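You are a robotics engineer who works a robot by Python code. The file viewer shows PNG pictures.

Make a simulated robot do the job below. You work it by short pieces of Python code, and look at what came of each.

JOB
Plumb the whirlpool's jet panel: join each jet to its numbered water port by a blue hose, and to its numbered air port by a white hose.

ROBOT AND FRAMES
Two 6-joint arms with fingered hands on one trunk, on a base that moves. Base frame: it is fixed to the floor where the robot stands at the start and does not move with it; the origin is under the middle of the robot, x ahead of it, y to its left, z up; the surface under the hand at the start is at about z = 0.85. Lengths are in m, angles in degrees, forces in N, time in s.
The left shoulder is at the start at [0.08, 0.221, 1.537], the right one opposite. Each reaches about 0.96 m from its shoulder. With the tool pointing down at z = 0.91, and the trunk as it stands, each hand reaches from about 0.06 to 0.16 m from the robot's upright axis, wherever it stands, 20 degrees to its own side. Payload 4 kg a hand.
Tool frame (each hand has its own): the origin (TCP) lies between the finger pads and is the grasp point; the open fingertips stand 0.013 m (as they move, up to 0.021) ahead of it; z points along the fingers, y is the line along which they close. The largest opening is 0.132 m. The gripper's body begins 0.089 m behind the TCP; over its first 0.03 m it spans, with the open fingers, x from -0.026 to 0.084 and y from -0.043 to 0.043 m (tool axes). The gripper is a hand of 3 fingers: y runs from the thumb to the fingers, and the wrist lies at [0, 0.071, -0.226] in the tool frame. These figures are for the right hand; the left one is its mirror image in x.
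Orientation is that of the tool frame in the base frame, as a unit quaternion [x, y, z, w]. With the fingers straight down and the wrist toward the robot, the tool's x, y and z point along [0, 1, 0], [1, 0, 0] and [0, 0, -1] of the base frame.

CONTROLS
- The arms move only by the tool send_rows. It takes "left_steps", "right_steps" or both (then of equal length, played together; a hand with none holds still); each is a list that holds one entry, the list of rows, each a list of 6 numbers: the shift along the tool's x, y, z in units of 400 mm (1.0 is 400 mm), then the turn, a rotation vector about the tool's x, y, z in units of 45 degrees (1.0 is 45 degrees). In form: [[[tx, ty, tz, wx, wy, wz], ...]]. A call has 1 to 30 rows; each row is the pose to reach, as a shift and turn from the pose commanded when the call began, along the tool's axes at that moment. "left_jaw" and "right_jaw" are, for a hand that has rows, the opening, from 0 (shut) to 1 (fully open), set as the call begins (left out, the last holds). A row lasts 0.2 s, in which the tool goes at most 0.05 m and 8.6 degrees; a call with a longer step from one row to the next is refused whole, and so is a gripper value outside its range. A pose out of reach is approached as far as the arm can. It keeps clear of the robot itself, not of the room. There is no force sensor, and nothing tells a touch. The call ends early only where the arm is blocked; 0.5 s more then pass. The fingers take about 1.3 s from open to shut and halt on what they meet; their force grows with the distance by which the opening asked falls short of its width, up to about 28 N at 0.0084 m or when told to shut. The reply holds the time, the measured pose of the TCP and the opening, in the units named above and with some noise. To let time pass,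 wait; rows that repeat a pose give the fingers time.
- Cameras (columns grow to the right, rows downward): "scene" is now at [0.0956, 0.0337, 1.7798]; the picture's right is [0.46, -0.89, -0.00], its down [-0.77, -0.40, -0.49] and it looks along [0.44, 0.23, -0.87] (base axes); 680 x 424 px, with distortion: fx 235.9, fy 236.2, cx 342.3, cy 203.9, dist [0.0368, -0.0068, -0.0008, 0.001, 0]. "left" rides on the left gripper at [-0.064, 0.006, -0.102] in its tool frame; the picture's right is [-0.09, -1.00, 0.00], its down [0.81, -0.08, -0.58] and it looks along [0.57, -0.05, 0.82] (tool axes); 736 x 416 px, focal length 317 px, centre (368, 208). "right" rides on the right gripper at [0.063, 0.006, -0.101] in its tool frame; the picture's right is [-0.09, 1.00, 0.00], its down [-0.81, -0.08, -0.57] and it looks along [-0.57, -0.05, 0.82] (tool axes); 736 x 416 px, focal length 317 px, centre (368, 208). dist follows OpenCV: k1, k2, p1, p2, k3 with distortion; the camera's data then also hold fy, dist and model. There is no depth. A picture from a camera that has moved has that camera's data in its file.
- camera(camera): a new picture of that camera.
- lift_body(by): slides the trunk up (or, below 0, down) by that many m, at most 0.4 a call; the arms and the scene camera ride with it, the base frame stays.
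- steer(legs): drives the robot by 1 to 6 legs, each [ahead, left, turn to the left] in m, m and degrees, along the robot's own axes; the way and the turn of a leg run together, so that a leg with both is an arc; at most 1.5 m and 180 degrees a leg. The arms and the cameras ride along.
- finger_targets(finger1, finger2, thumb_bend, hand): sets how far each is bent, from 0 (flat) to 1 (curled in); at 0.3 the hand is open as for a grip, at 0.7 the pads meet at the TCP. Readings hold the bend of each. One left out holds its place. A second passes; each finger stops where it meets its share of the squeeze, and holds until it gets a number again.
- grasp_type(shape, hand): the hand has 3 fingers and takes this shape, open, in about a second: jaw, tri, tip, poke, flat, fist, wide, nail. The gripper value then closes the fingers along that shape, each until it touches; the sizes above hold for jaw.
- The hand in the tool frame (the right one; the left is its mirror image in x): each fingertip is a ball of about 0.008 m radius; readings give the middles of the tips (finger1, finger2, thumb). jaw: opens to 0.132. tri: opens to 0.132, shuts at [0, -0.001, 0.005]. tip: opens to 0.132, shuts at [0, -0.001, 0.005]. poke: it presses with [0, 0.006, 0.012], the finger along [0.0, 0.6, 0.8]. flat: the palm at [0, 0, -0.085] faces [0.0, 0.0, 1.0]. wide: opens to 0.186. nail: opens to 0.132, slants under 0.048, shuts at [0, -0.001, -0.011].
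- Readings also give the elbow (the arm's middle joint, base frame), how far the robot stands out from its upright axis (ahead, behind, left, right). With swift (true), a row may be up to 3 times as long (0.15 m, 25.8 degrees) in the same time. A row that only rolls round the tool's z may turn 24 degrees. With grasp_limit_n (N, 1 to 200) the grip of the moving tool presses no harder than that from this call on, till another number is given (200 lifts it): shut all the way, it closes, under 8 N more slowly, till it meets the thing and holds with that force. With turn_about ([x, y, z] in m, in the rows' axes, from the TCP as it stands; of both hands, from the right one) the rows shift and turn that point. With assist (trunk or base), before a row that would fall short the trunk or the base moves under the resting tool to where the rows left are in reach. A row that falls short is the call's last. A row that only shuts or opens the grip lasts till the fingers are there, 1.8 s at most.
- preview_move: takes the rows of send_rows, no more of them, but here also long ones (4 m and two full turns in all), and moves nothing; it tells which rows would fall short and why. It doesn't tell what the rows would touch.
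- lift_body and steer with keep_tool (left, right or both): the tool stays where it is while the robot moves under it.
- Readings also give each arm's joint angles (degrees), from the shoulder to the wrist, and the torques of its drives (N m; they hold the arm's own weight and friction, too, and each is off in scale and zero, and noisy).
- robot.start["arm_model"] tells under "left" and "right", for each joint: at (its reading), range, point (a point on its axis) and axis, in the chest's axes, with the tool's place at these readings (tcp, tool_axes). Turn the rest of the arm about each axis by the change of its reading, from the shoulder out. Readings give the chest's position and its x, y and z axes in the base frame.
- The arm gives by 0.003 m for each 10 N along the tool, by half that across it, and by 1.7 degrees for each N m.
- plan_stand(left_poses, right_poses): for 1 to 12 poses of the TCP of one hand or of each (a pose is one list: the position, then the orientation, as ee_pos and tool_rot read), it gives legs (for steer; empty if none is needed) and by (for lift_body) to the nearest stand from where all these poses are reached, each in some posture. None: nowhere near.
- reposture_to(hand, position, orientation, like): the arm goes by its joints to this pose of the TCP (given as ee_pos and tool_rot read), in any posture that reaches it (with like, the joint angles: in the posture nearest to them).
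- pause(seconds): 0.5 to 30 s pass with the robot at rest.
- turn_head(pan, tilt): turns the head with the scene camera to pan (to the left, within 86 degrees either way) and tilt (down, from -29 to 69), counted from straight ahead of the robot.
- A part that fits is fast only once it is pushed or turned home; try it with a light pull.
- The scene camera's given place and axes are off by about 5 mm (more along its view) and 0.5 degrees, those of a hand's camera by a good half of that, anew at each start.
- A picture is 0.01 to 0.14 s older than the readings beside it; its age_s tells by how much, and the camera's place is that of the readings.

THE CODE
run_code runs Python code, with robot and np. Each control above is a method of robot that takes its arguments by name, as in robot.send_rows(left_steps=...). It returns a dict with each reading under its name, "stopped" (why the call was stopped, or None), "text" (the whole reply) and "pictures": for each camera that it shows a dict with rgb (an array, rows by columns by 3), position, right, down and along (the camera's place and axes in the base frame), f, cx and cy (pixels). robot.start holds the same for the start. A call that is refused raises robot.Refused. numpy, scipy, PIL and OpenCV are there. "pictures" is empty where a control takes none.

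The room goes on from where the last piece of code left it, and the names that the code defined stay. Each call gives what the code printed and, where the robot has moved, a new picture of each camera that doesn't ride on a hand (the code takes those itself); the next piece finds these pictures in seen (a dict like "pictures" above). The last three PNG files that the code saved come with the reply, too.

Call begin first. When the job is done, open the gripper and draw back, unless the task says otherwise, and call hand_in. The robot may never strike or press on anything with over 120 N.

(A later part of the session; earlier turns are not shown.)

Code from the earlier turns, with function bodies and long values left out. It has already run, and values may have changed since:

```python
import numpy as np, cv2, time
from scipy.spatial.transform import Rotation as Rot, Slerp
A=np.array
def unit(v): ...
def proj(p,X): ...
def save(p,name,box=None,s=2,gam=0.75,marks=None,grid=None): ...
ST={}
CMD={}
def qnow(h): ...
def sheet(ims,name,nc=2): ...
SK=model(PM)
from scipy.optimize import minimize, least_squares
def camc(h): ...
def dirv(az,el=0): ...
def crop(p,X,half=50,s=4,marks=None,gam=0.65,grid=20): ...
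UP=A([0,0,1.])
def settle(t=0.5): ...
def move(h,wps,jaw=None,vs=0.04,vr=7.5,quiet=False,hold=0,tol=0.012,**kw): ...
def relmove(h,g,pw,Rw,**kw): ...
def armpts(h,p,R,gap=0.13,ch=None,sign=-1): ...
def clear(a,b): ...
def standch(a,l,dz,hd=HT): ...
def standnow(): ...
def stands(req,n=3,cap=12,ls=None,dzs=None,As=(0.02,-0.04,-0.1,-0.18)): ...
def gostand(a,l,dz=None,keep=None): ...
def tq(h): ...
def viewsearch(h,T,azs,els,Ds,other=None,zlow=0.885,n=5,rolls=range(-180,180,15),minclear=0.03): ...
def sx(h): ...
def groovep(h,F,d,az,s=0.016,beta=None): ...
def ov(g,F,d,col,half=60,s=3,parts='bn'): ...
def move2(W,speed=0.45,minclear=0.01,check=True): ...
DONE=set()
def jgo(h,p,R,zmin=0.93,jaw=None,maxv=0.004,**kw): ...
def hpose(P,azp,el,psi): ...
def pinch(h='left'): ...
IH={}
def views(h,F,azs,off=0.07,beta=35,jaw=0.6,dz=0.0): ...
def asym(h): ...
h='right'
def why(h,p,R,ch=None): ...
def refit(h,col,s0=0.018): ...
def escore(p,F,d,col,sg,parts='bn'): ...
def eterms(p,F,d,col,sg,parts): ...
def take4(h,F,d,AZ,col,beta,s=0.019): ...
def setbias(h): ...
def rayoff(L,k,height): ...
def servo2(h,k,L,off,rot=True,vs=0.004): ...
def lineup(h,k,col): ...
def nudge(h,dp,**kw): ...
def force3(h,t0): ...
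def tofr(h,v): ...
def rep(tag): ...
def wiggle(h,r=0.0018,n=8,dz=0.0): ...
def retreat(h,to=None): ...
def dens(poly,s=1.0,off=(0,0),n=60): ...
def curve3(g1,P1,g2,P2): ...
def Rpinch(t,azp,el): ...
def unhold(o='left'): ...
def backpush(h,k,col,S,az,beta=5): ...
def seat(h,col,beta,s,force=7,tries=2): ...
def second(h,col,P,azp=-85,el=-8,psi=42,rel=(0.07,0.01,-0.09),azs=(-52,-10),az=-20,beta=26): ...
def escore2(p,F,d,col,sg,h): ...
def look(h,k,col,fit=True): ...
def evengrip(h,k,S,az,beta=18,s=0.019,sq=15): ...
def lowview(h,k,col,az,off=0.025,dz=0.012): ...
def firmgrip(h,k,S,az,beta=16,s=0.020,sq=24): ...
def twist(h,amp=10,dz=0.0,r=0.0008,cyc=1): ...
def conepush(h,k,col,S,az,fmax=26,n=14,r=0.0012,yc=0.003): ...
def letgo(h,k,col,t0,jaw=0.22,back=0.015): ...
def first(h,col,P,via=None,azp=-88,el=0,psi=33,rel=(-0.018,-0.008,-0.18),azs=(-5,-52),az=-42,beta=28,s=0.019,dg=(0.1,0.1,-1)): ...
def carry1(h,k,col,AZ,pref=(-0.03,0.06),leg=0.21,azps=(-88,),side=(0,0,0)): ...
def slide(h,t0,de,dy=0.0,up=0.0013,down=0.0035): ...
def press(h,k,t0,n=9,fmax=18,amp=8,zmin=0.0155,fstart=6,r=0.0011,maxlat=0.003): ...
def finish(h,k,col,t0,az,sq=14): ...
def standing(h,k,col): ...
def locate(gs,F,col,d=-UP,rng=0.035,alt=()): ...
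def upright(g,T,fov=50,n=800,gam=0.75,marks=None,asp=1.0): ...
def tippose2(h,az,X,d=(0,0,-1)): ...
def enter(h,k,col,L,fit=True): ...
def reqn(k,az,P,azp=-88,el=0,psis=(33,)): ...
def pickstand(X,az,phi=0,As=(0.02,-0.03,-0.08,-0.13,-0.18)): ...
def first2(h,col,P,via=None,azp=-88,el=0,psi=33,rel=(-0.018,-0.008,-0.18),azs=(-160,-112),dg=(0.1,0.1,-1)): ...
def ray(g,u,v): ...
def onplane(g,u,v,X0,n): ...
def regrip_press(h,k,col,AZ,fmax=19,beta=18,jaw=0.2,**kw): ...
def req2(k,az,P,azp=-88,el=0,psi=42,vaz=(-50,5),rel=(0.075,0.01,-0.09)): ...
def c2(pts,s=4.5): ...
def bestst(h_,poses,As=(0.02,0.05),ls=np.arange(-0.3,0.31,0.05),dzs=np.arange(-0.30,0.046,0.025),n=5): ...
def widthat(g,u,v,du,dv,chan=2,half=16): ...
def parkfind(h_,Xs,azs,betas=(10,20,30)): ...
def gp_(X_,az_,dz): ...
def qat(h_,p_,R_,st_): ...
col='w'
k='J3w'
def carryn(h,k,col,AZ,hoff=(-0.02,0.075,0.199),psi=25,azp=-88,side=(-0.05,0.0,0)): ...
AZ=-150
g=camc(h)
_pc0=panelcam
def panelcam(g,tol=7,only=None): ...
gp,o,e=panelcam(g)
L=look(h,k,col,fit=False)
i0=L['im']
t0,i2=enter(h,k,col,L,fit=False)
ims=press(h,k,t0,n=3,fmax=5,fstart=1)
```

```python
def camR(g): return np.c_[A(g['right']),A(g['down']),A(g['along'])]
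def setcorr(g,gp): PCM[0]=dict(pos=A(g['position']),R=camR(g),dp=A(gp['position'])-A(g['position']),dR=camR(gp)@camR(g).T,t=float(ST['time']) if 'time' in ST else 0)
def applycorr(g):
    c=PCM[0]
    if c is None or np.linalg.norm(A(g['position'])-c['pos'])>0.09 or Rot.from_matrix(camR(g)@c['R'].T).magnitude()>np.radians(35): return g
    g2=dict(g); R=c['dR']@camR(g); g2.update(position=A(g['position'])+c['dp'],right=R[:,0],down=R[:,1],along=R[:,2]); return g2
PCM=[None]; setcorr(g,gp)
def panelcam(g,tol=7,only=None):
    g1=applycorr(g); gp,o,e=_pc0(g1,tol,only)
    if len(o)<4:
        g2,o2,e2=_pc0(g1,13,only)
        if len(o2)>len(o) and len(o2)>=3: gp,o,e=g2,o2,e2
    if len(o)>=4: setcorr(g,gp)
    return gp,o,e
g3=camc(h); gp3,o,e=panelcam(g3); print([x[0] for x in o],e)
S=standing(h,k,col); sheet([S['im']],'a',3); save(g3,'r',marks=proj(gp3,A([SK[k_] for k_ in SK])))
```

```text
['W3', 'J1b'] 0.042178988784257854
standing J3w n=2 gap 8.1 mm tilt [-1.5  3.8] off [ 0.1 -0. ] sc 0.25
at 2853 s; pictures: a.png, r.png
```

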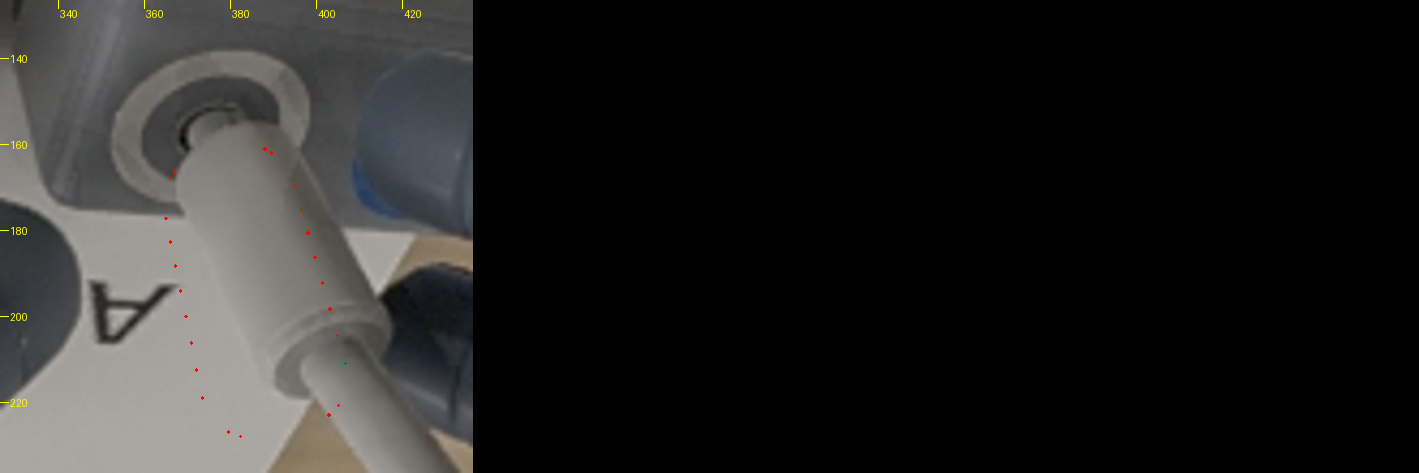

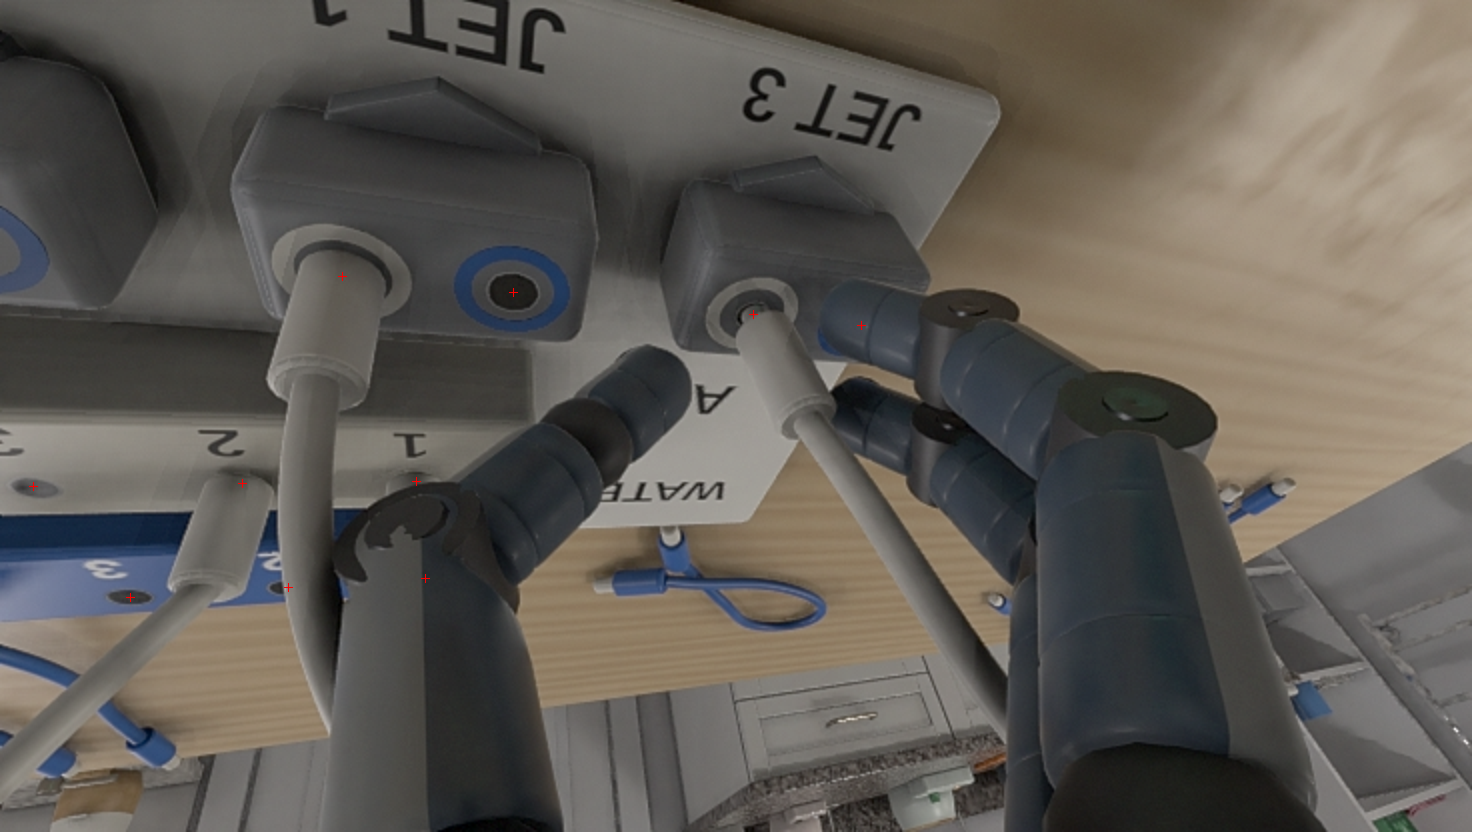

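```python
def standing(h,k,col,g=None):
    g=g or camc(h); gp,o,e=panelcam(g)
    def un(x):
        d=unit([x[1]*.02,x[2]*.02,-1]); return SK[k]+A([x[3],x[4],0])/1000-d*x[0]/1000,d
    wl=0.03 if len(o)>=2 else 0.008
    def f(x,sg):
        F,d=un(x); return -escore(gp,F,d,col,sg,'b')+wl*(x[3]**2+x[4]**2)+(0.0006 if x[0]<3.5 else 0.0002)*(x[1]**2+x[2]**2)
    C=[A([gp_,a,b,0,0.]) for gp_ in np.arange(-1,4,1.) for a in(-3,0,3) for b in(-3,0,3)]+[A([gp_,a,b,0,0.]) for gp_ in np.arange(4,11,1.) for a in range(-9,10,3) for b in range(-9,10,3)]
    x=min(C,key=lambda x:f(x,1.5))
    for sg in(1.2,.7):
        r=minimize(f,x,args=(sg,),method='Nelder-Mead',options=dict(initial_simplex=np.vstack([x,x+np.diag([.6,2,2,.3,.3])]),xatol=.05,fatol=2e-4)); x=r.x
    F,d=un(x); print('standing',k,'n=%d'%len(o),'gap %.1f mm'%x[0],'tilt',np.degrees(d[:2]).round(1),'off',x[3:].round(1),'sc %.2f'%-r.fun)
    return dict(gp=gp,F=F,d=d,gap=x[0],sc=-r.fun,im=ov(gp,F,d,col,55,4.3,'b'))
def evengrip(h,k,S,az,beta=18,s=0.019,sq=15):
    F=SK[k]+UP*S['gap']/1000; pw,Rw=groovep(h,F,-UP,az,s=s,beta=beta)
    relmove(h,S['gp'],pw,Rw,vs=0.004,vr=2.5,quiet=True); settle()
    gp,o,e=panelcam(camc(h))
    if len(o)>=2: relmove(h,gp,pw,Rw,vs=0.003,vr=2,quiet=True); settle()
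    for it in range(3):
        move(h,CMD[h],jaw=0,hold=6,grasp_limit_n=7,quiet=True); settle(); a=asym(h); print('grip',ST[h+'_fingertips'],'asym %.1f'%(a*1000))
        if abs(a)<0.0019 or it==2: break
        move(h,CMD[h],jaw=0.14,hold=3,quiet=True,grasp_limit_n=200); dv=CMD[h][1].apply([sx(h)*0.36*a,0,0]); dv[2]=0; nudge(h,dv,vs=0.002,quiet=True)
    t0=tq(h); move(h,CMD[h],jaw=0,hold=3,grasp_limit_n=sq,quiet=True); settle(); return t0
S=regrip_press(h,k,col,AZ)
```

```text
standing J3w n=2 gap 5.3 mm tilt [ 3.2 -6.3] off [-0.   0.2] sc 0.29
check the plug
at 2855 s; pictures: scene, a.png
```

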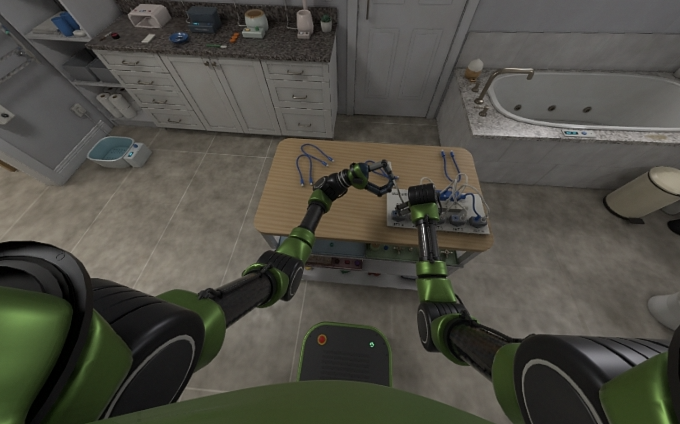

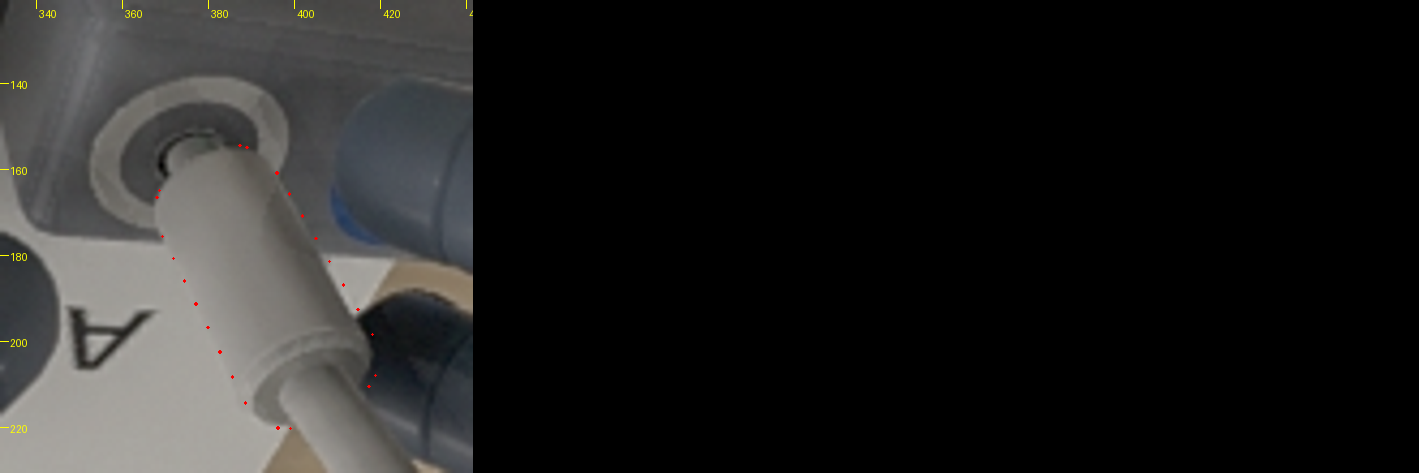

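```python
S['gap']=5.8
t0=evengrip(h,k,S,AZ); ims=press(h,k,t0,fmax=19,n=10)[-5:]; S,i2=letgo(h,k,col,t0,jaw=0.2); sheet([i.resize((330,330)) for i in ims+i2+[crop(S['gp'],SK[k]+UP*0.008,30,7.3)]],'a',4)
```

```text
grip [[0.0118, 0.0079, 0.0046], [-0.0115, 0.0131, 0.0048], [0.0005, -0.0098, 0.0044]] asym -5.2
grip [[0.0118, 0.011, 0.0048], [-0.012, 0.0105, 0.0051], [-0.0001, -0.0091, 0.0028]] asym 0.5
3(1,-0)z28 6(1,-1)z27 11(-2,-2)z26 11(-1,-1)z24 15(-2,-3)z24 16(-1,-3)z24 18(-2,-2)z22 17(-3,-3)z17 16(-2,-4)z16 22(-4,-5)z16 [[0.0111, 0.0131, 0.0052], [-0.0117, 0.0036, 0.0034], [0.0004, -0.0061, 0.0015]]
standing J3w n=4 gap 0.4 mm tilt [ 2.8 -1.6] off [-0.3  0.5] sc 0.38
at 2901 s; pictures: scene, a.png
```

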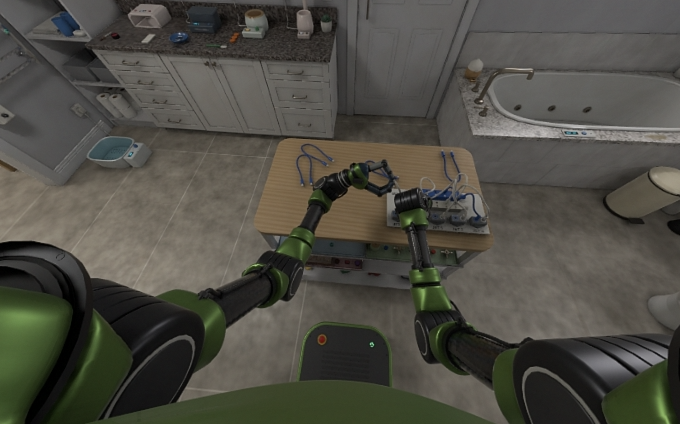

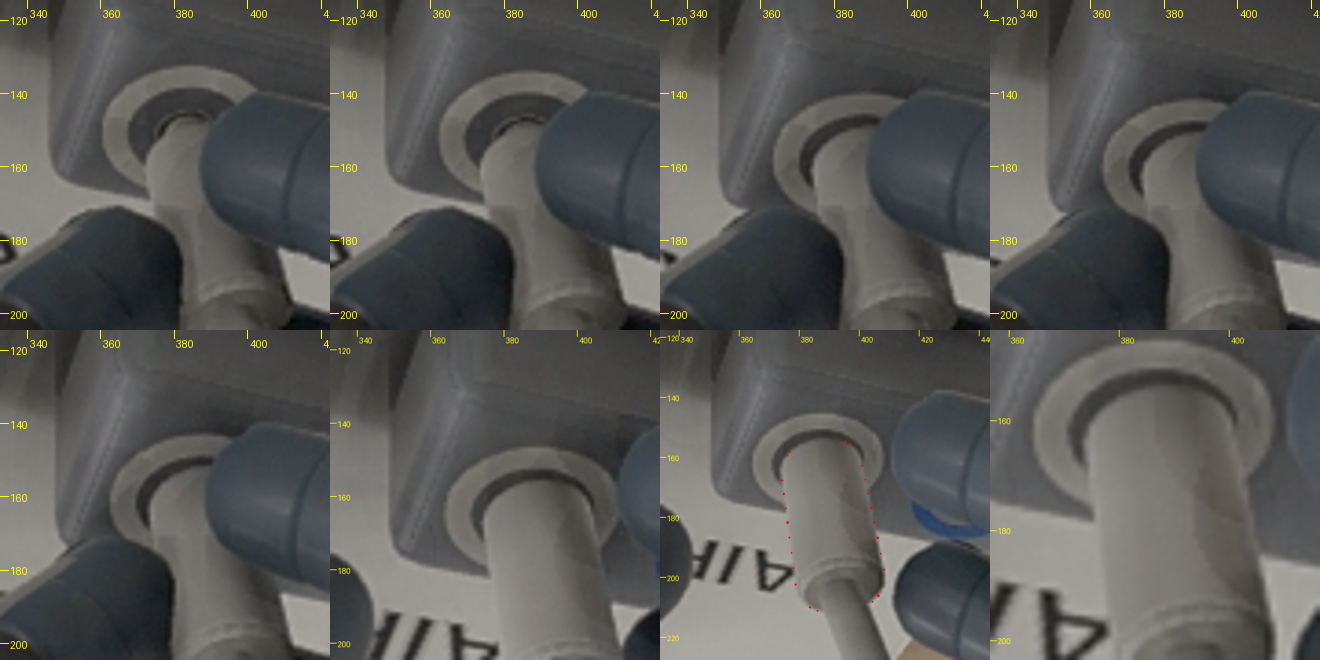

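```python
DONE.add('J3w')
def retreatn(h,AZ):
    p0,R0=CMD[h]; e=dirv(AZ)
    move2({h:[(p0+e*0.03+UP*0.012,R0),(p0+e*0.09+UP*0.04,R0),(p0+e*0.13+UP*0.08+A([0.01,-0.03,0]),R0)]},speed=0.4); settle(0.5)
    move(h,CMD[h],jaw=0.6,hold=3,quiet=True,grasp_limit_n=200); settle(); return camc(h)
g=retreatn(h,AZ); save(g,'r')
P2=A([0.445,0.06,1.11]); print(np.linalg.norm(P2-SK['J3w']-UP*0.026))
r=stands(req2('A3',7,P2,azp=-95,psi=48,vaz=(-35,0),rel=(0.092,0,-0.086)),n=5,cap=15,As=(0.0,-0.03,-0.08)); print([np.round(x[1:],3).tolist() for x in r])
```

```text
0.18911306625876265
[[6.0, 0.0, -0.1, -0.005], [4.0, 0.0, -0.15, -0.054], [3.0, 0.0, -0.05, 0.044], [3.0, 0.0, -0.0, 0.044], [2.0, 0.0, -0.05, -0.005]]
at 2906 s; pictures: scene, r.png
```

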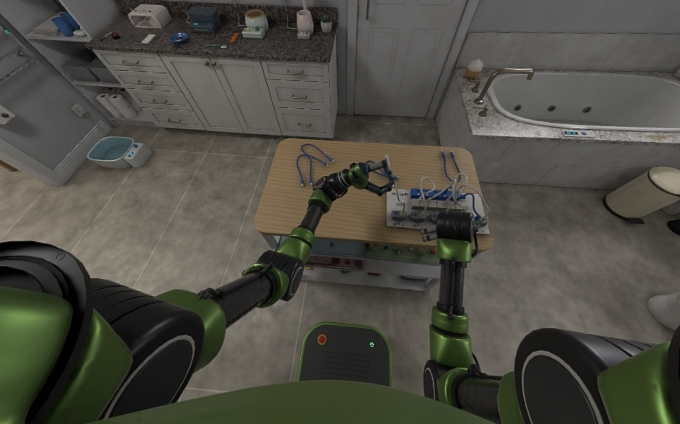

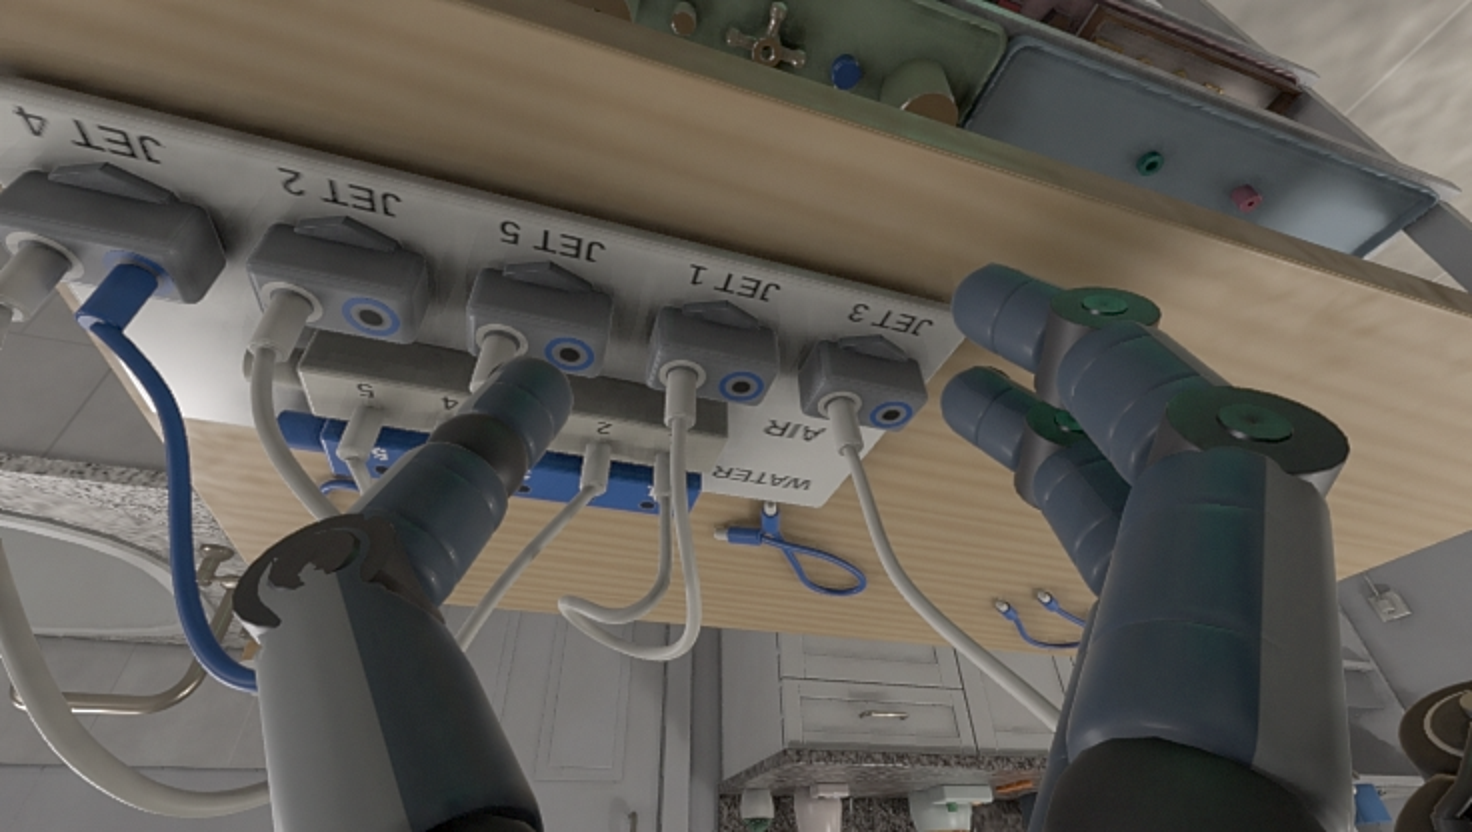

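```python
for P2,azp,vaz,rel in[(A([0.445,0.06,1.11]),-95,(-35,0),(0.092,0,-0.086)),(A([0.45,0.055,1.115]),-115,(-55,-15),(0.086,-0.032,-0.086))]:
    rq=req2('A3',7,P2,azp=azp,psi=48,vaz=vaz,rel=rel)
    for st_ in[(-0.03,0,0.044),(0.0,0.0,0.044),(0,0.04,0.044),(0.0,-0.05,0.03)]:
        print(st_,''.join(why(*r_,standch(*st_)) for r_ in rq))
```

```text
(-0.03, 0, 0.044)    9r    46   256   116   257   ---   316   156 
(0.0, 0.0, 0.044)   186    26   246   106   227    9r   27e   146 
(0, 0.04, 0.044)   156    06   216    76   257   13r   27e   206 
(0.0, -0.05, 0.03)   206    56   276   136   187    6r   26e    96 
(-0.03, 0, 0.044)    9r    46   256   116    97   19r    9r   156 
(0.0, 0.0, 0.044)   186    26   246   106    87   206   166   146 
(0, 0.04, 0.044)   156    06   216    76   117   176   206   206 
(0.0, -0.05, 0.03)   206    56   276   136    27   226   116    96
at 2906 s; pictures: none, as the robot has not moved
```

```python
p1,R1=groovep(h,A([0.44,-0.27,1.14]),-UP,-50,beta=15); print(why(h,p1,R1))
p1,R1=parkfind('right',[(0.44,-0.25,1.12),(0.46,-0.2,1.14),(0.5,-0.2,1.14),(0.48,-0.3,1.1)],(-50,-60),betas=(10,20))
jgo(h,p1,R1,zmin=0.97); print(qnow(h).round(0))
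P2=A([0.445,0.058,1.112])
move2({'left':hpose(A([0.43,0.085,1.112]),-95,0,35)},speed=0.3)
pb=pinch(); gostand(0.0,0.02,standnow()[2],keep='left'); gostand(0.0,0.02,0.044,keep='left'); print(pinch()-pb,CMD[h][0])
move2({'left':hpose(P2,-107,0,48)},speed=0.3); settle(2.0); Fg=pinch()+A([0.088,-0.02,-0.086])
gs=views(h,Fg,[-50,-8],off=0.06,beta=28,dz=0.01)
F,d,ims=locate(gs,Fg,col,rng=0.035,alt=[(0.6,-0.1,-0.8)]); print(F-pinch())
sheet(ims,'a',3); save(gs[-1],'r')
```

```text
46 
[(np.float64(18.640494944470888), (0.48, -0.3, 1.1), -60, 10), (np.float64(17.655711728419817), (0.48, -0.3, 1.1), -60, 20), (np.float64(16.785092670814166), (0.5, -0.2, 1.14), -60, 10)]
[ 39.  45.  69.  39. -97. 134.]
stand [ 0.004  0.02  -0.055  7.4  ]
stand [0.004 0.02  0.042 7.4  ]
[-0.0029  0.0016  0.0016] [ 0.6813 -0.4408  1.2193]
view az -50 beta 28 margin 12
view az -8 beta 28 margin 16
locate [0.5404 0.0513 1.0373] [-0.0096  0.0123 -0.9999] [np.float64(0.45), np.float64(0.53)]
[ 0.0954 -0.0067 -0.0747]
at 2945 s; pictures: scene, a.png, r.png
```

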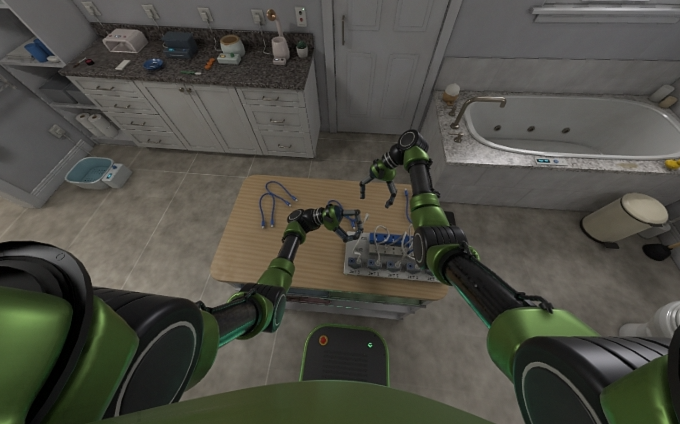

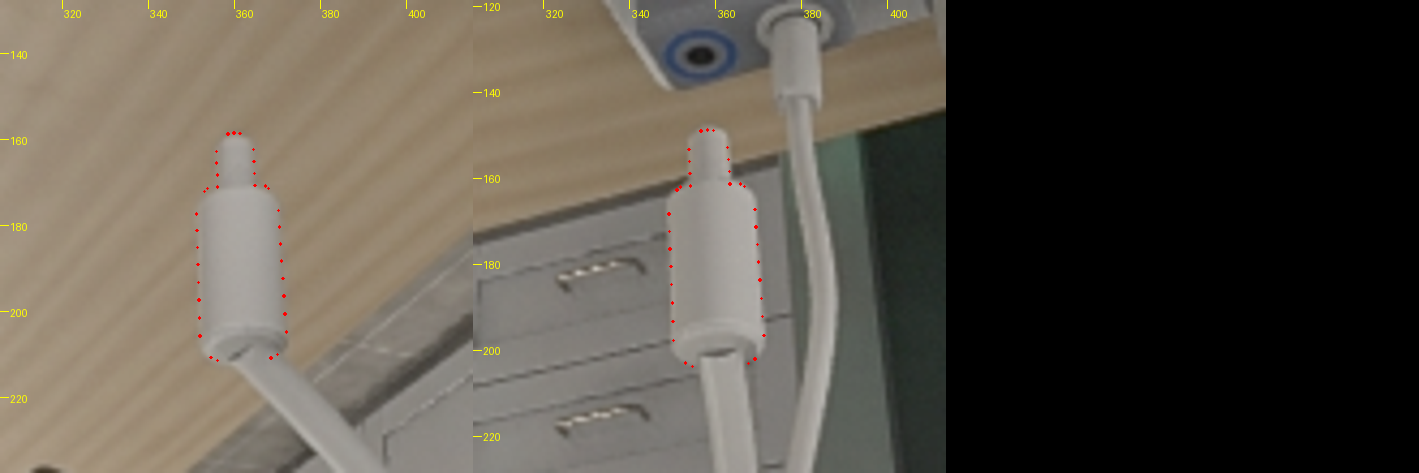

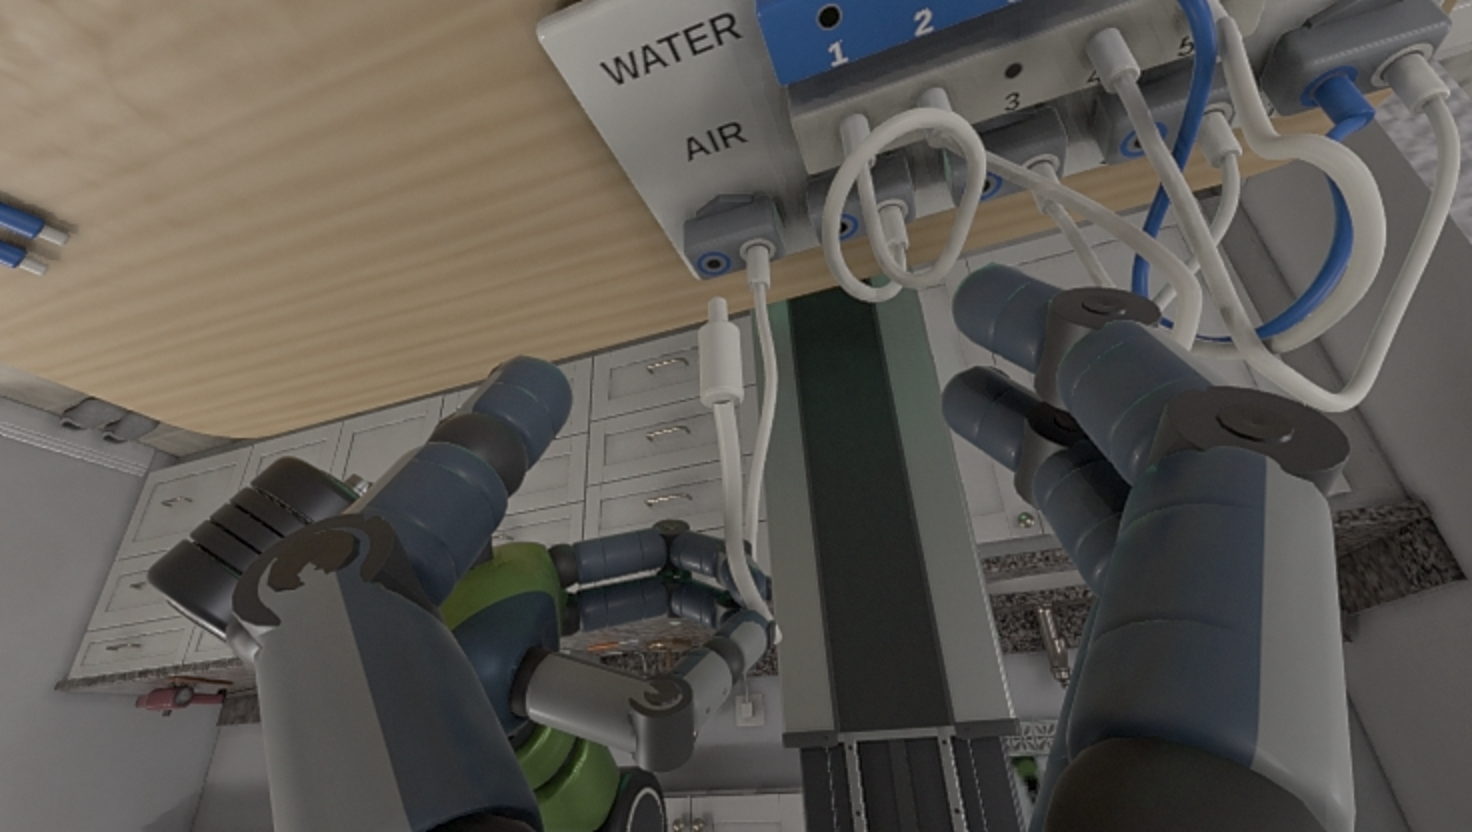

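```python
pr=groovep(h,F,d,2,beta=26); print(why(h,*pr),why(h,pr[0]+A([0.04,0,0.008]),pr[1]),clear(armpts('left',*CMD['left'],0.0),armpts(h,*pr,0.04)))
ims=take4(h,F,d,2,col,26,s=0.0195); sheet([i.resize((440,440)) for i in ims],'a',3)
```

```text
146    166  0.02961192383573879
take: shift [ 1.5 -0.3  1.3] depth diff -3.5 sc 0.58
seat: s 18.8 y -2.3 beta 27 sc 0.45
[[0.0118, 0.0086, 0.0045], [-0.0125, 0.008, 0.006], [-0.0001, -0.0124, 0.0028]] asym 0.6
inhand Ft [ 8.   0.2 21.6] beta 25.1 s 18.9 sc 0.37
at 2957 s; pictures: scene, a.png
```

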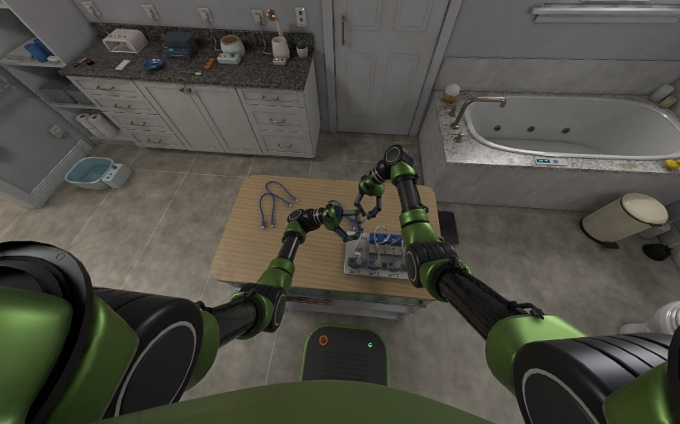

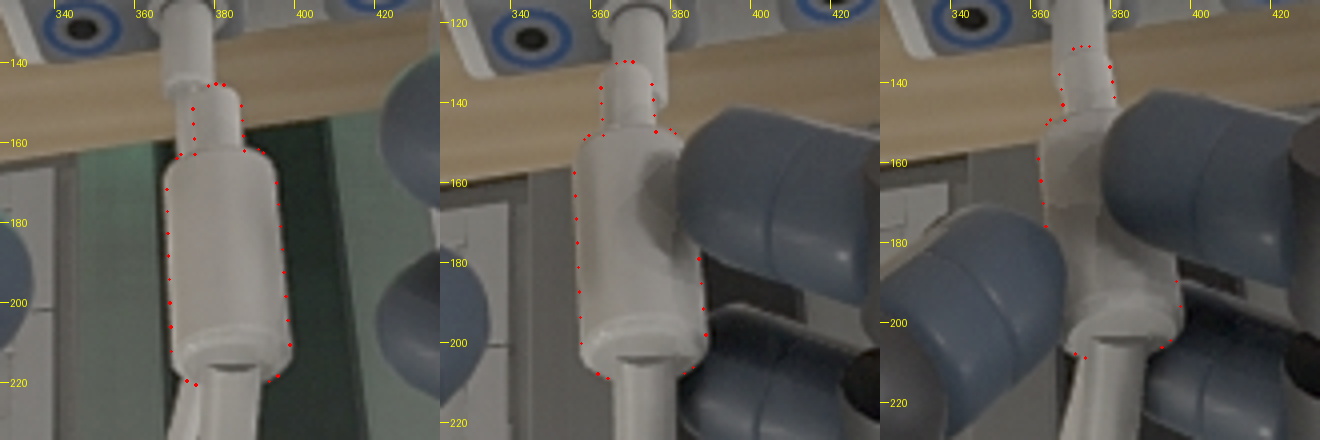

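```python
im=unhold(); i2=refit(h,col); print('asym',asym(h))
def observer(T,azs=(-80,-90,-70,-60),els=(25,32),Ds=(0.36,0.4)):
    move2({'left':[(CMD['left'][0]+A([0,0.03,0.03]),CMD['left'][1]),(CMD['left'][0]+A([0,0.08,0.03]),CMD['left'][1])]},speed=0.7)
    move('left',CMD['left'],jaw=0.8,hold=3,quiet=True,grasp_limit_n=200)
    cand=viewsearch('left',T,list(azs),list(els),list(Ds),zlow=0.98,minclear=0.07,n=2)
    c=cand[0]; jgo('left',c[7],c[8],zmin=0.98); settle(); return camc('left')
T=A([0.50,-0.05,0.96]); gl=observer(T,Ds=(0.42,0.46))
sheet([im.resize((600,600)),i2.resize((600,600)),upright(gl,T,45,600)],'a',3)
k='A3'; AZ=7
WP=[(-5,(0.565,0.0,1.03),(0,0,-1)),(-8,(0.57,-0.06,1.02),(0,0,-1)),(-5,(0.56,-0.075,0.97),(0,0,-1)),(3,(0.535,-0.078,0.93),(0,0,-1)),(7,SK[k]+UP*0.018,(0,0,-1))]
print([why(h,*tippose2(h,*w_)) for w_ in WP])
```

```text
inhand Ft [ 7.3  0.1 21.7] beta 22.5 s 18.7 sc 0.36
asym 0.0005000000000000004
[(-80, 25, 0.46, -90, 16, np.float64(0.144)), (-90, 25, 0.46, -120, 23, np.float64(0.112))]
['  136 ', '  116 ', '  146 ', '  146 ', '  126 ']
at 2975 s; pictures: scene, a.png
```

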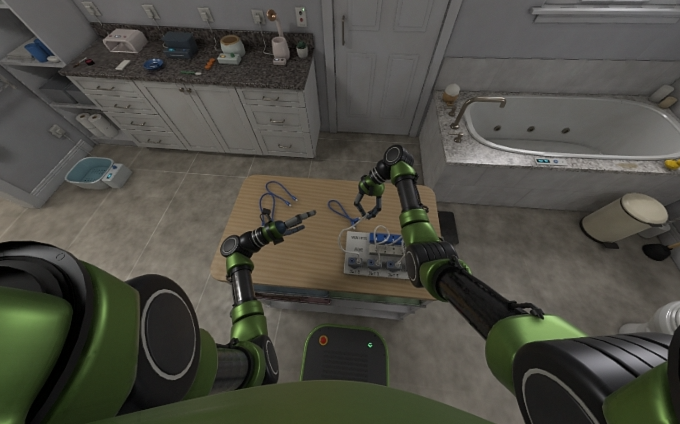

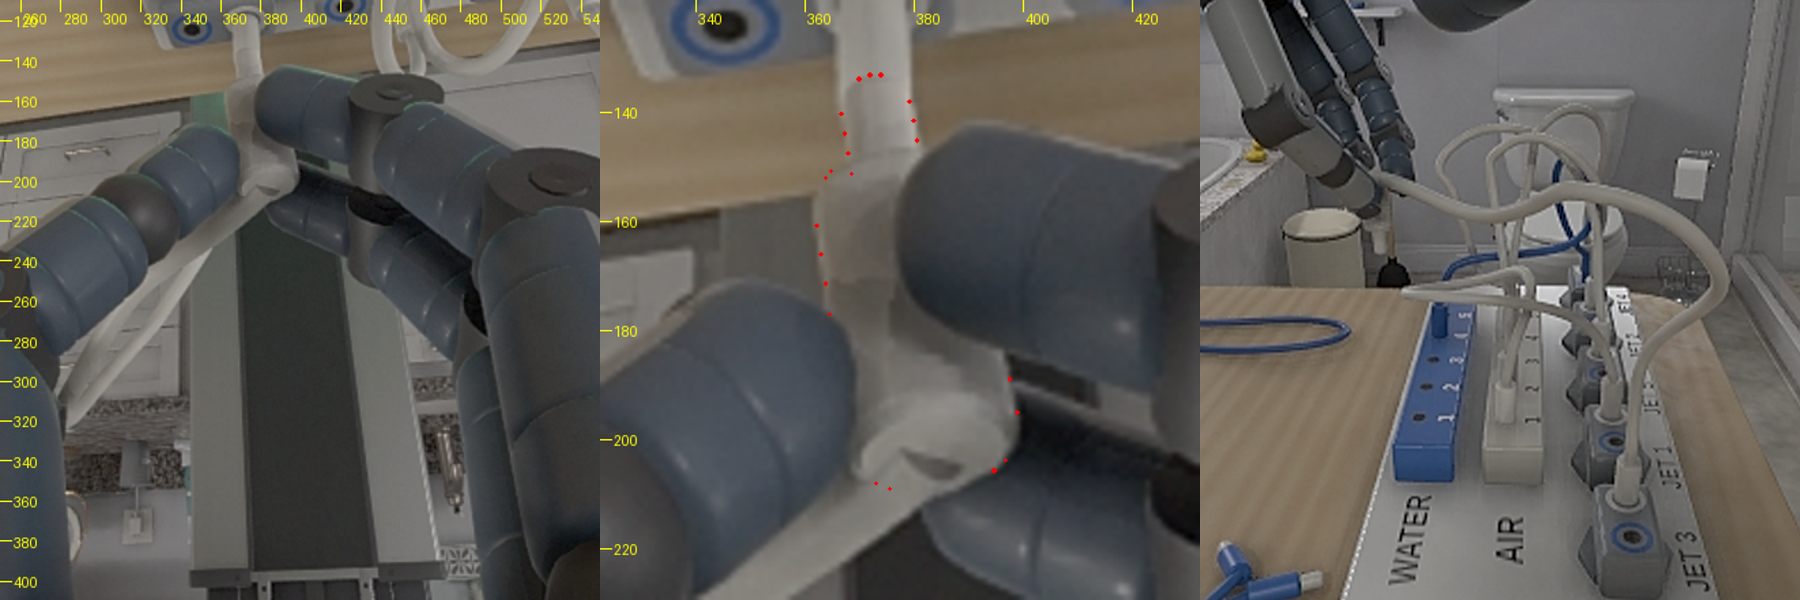

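```python
U=[]
move2({h:[tippose2(h,*w_) for w_ in WP[:2]]},speed=0.3); settle(0.5); U.append(upright(camc('left'),T,45,600))
move2({h:[tippose2(h,*w_) for w_ in WP[2:4]]},speed=0.25); settle(0.5); U.append(upright(camc('left'),T,45,600))
U.append(refit(h,col).resize((600,600))); print(asym(h)); sheet(U,'a',3); save(camc(h),'r')
```

```text
inhand Ft [ 7.   0.  21.8] beta 21.2 s 18.7 sc 0.38
0.0005000000000000004
at 2981 s; pictures: scene, a.png, r.png
```

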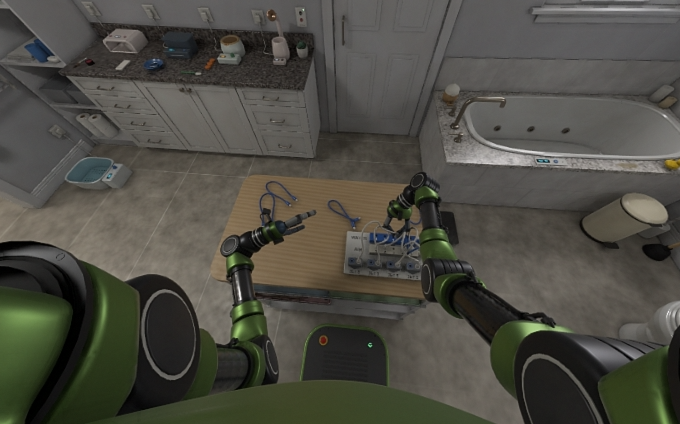

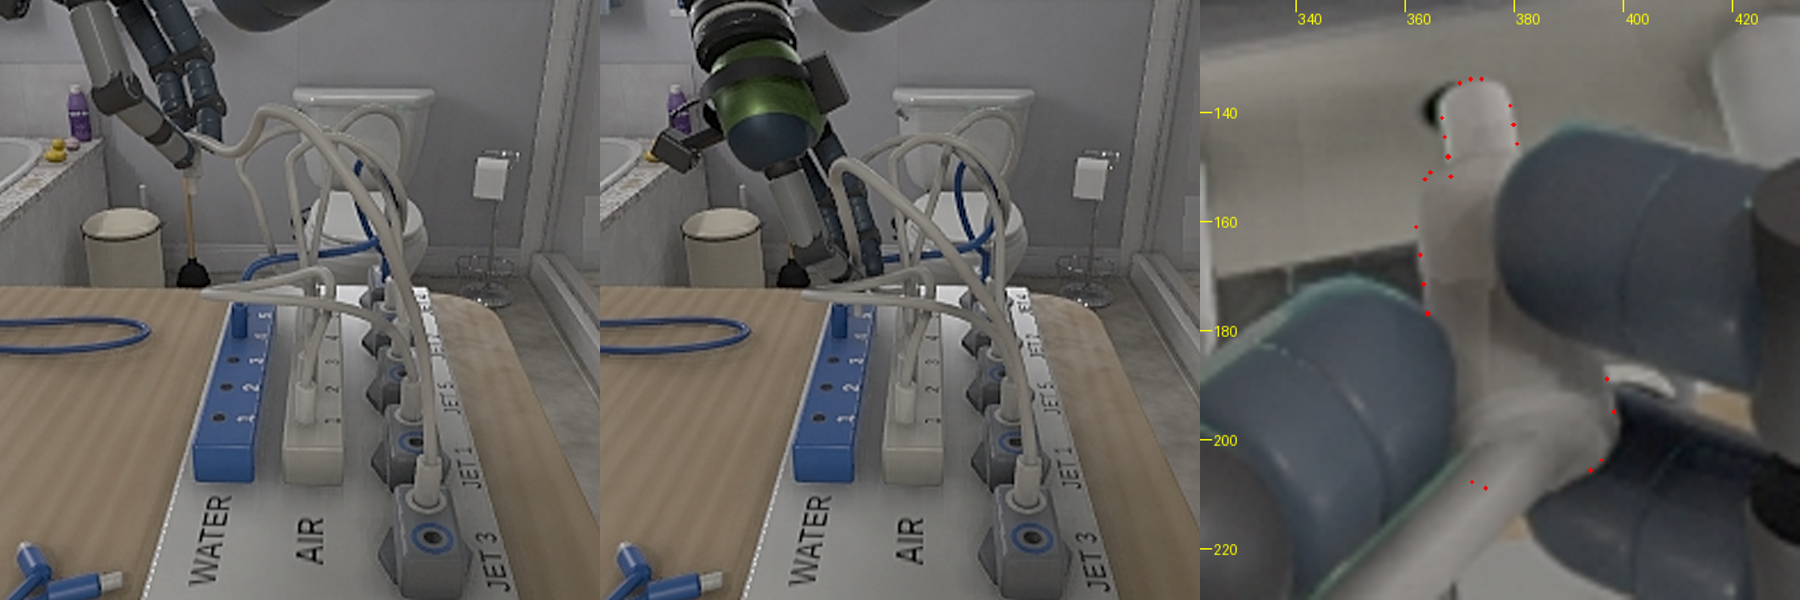

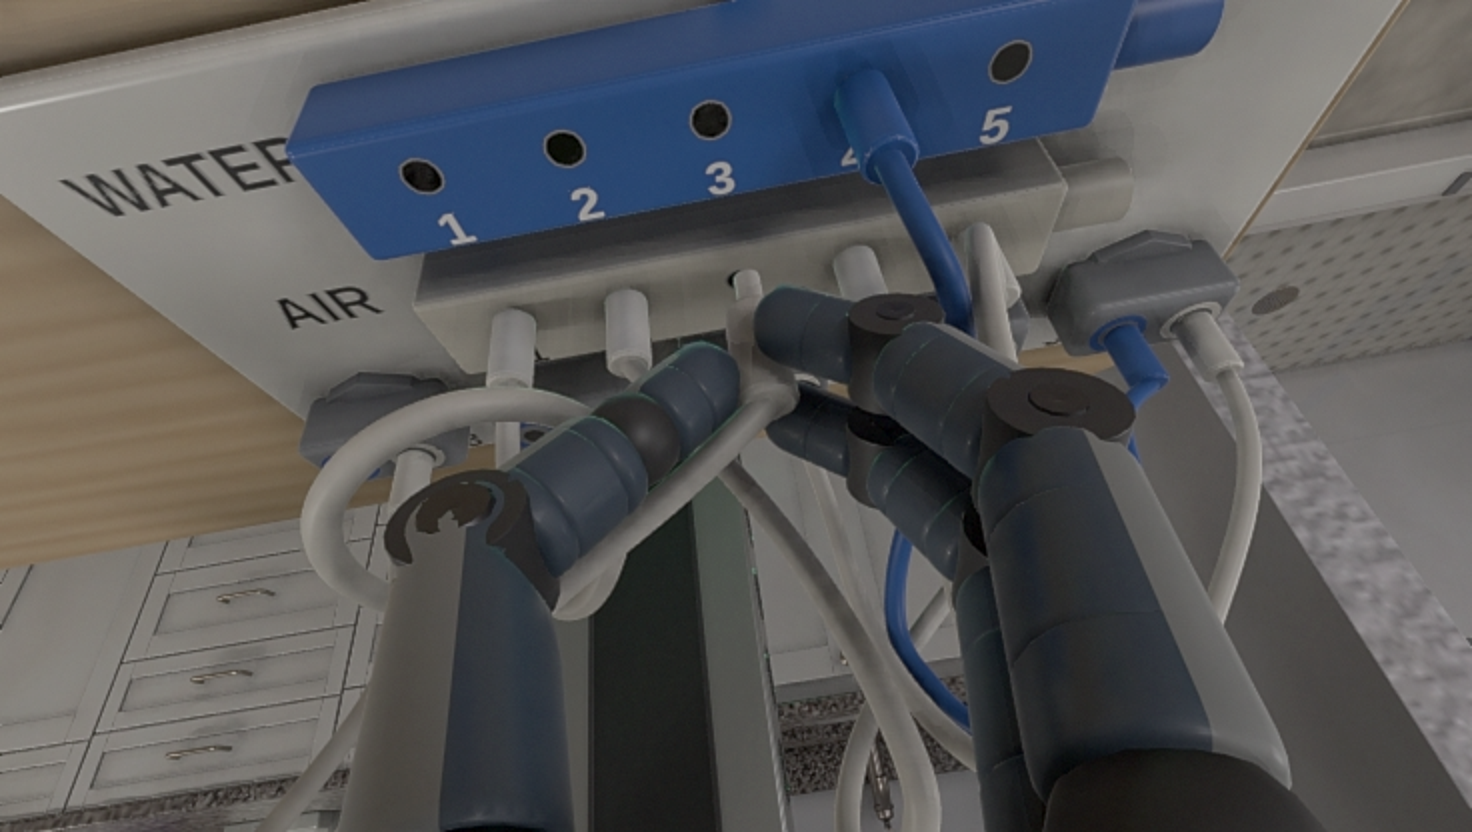

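```python
move2({h:[tippose2(h,5,(0.52,-0.079,0.912)),tippose2(h,AZ,SK[k]+UP*0.012)]},speed=0.2); settle(0.5)
setbias(h); L=look(h,k,col); print(asym(h)); sheet([L['im'].resize((600,600)),upright(camc('left'),T,45,600)],'a',3); save(camc(h),'r')
```

```text
A3 n=3 tip [-1.  -2.2 13.8] tilt [-0.9 -0.4] beta 20.3 Ft [ 6.7 -0.1 21.7] sc 0.33
0.0005000000000000004
at 2984 s; pictures: scene, a.png, r.png
```

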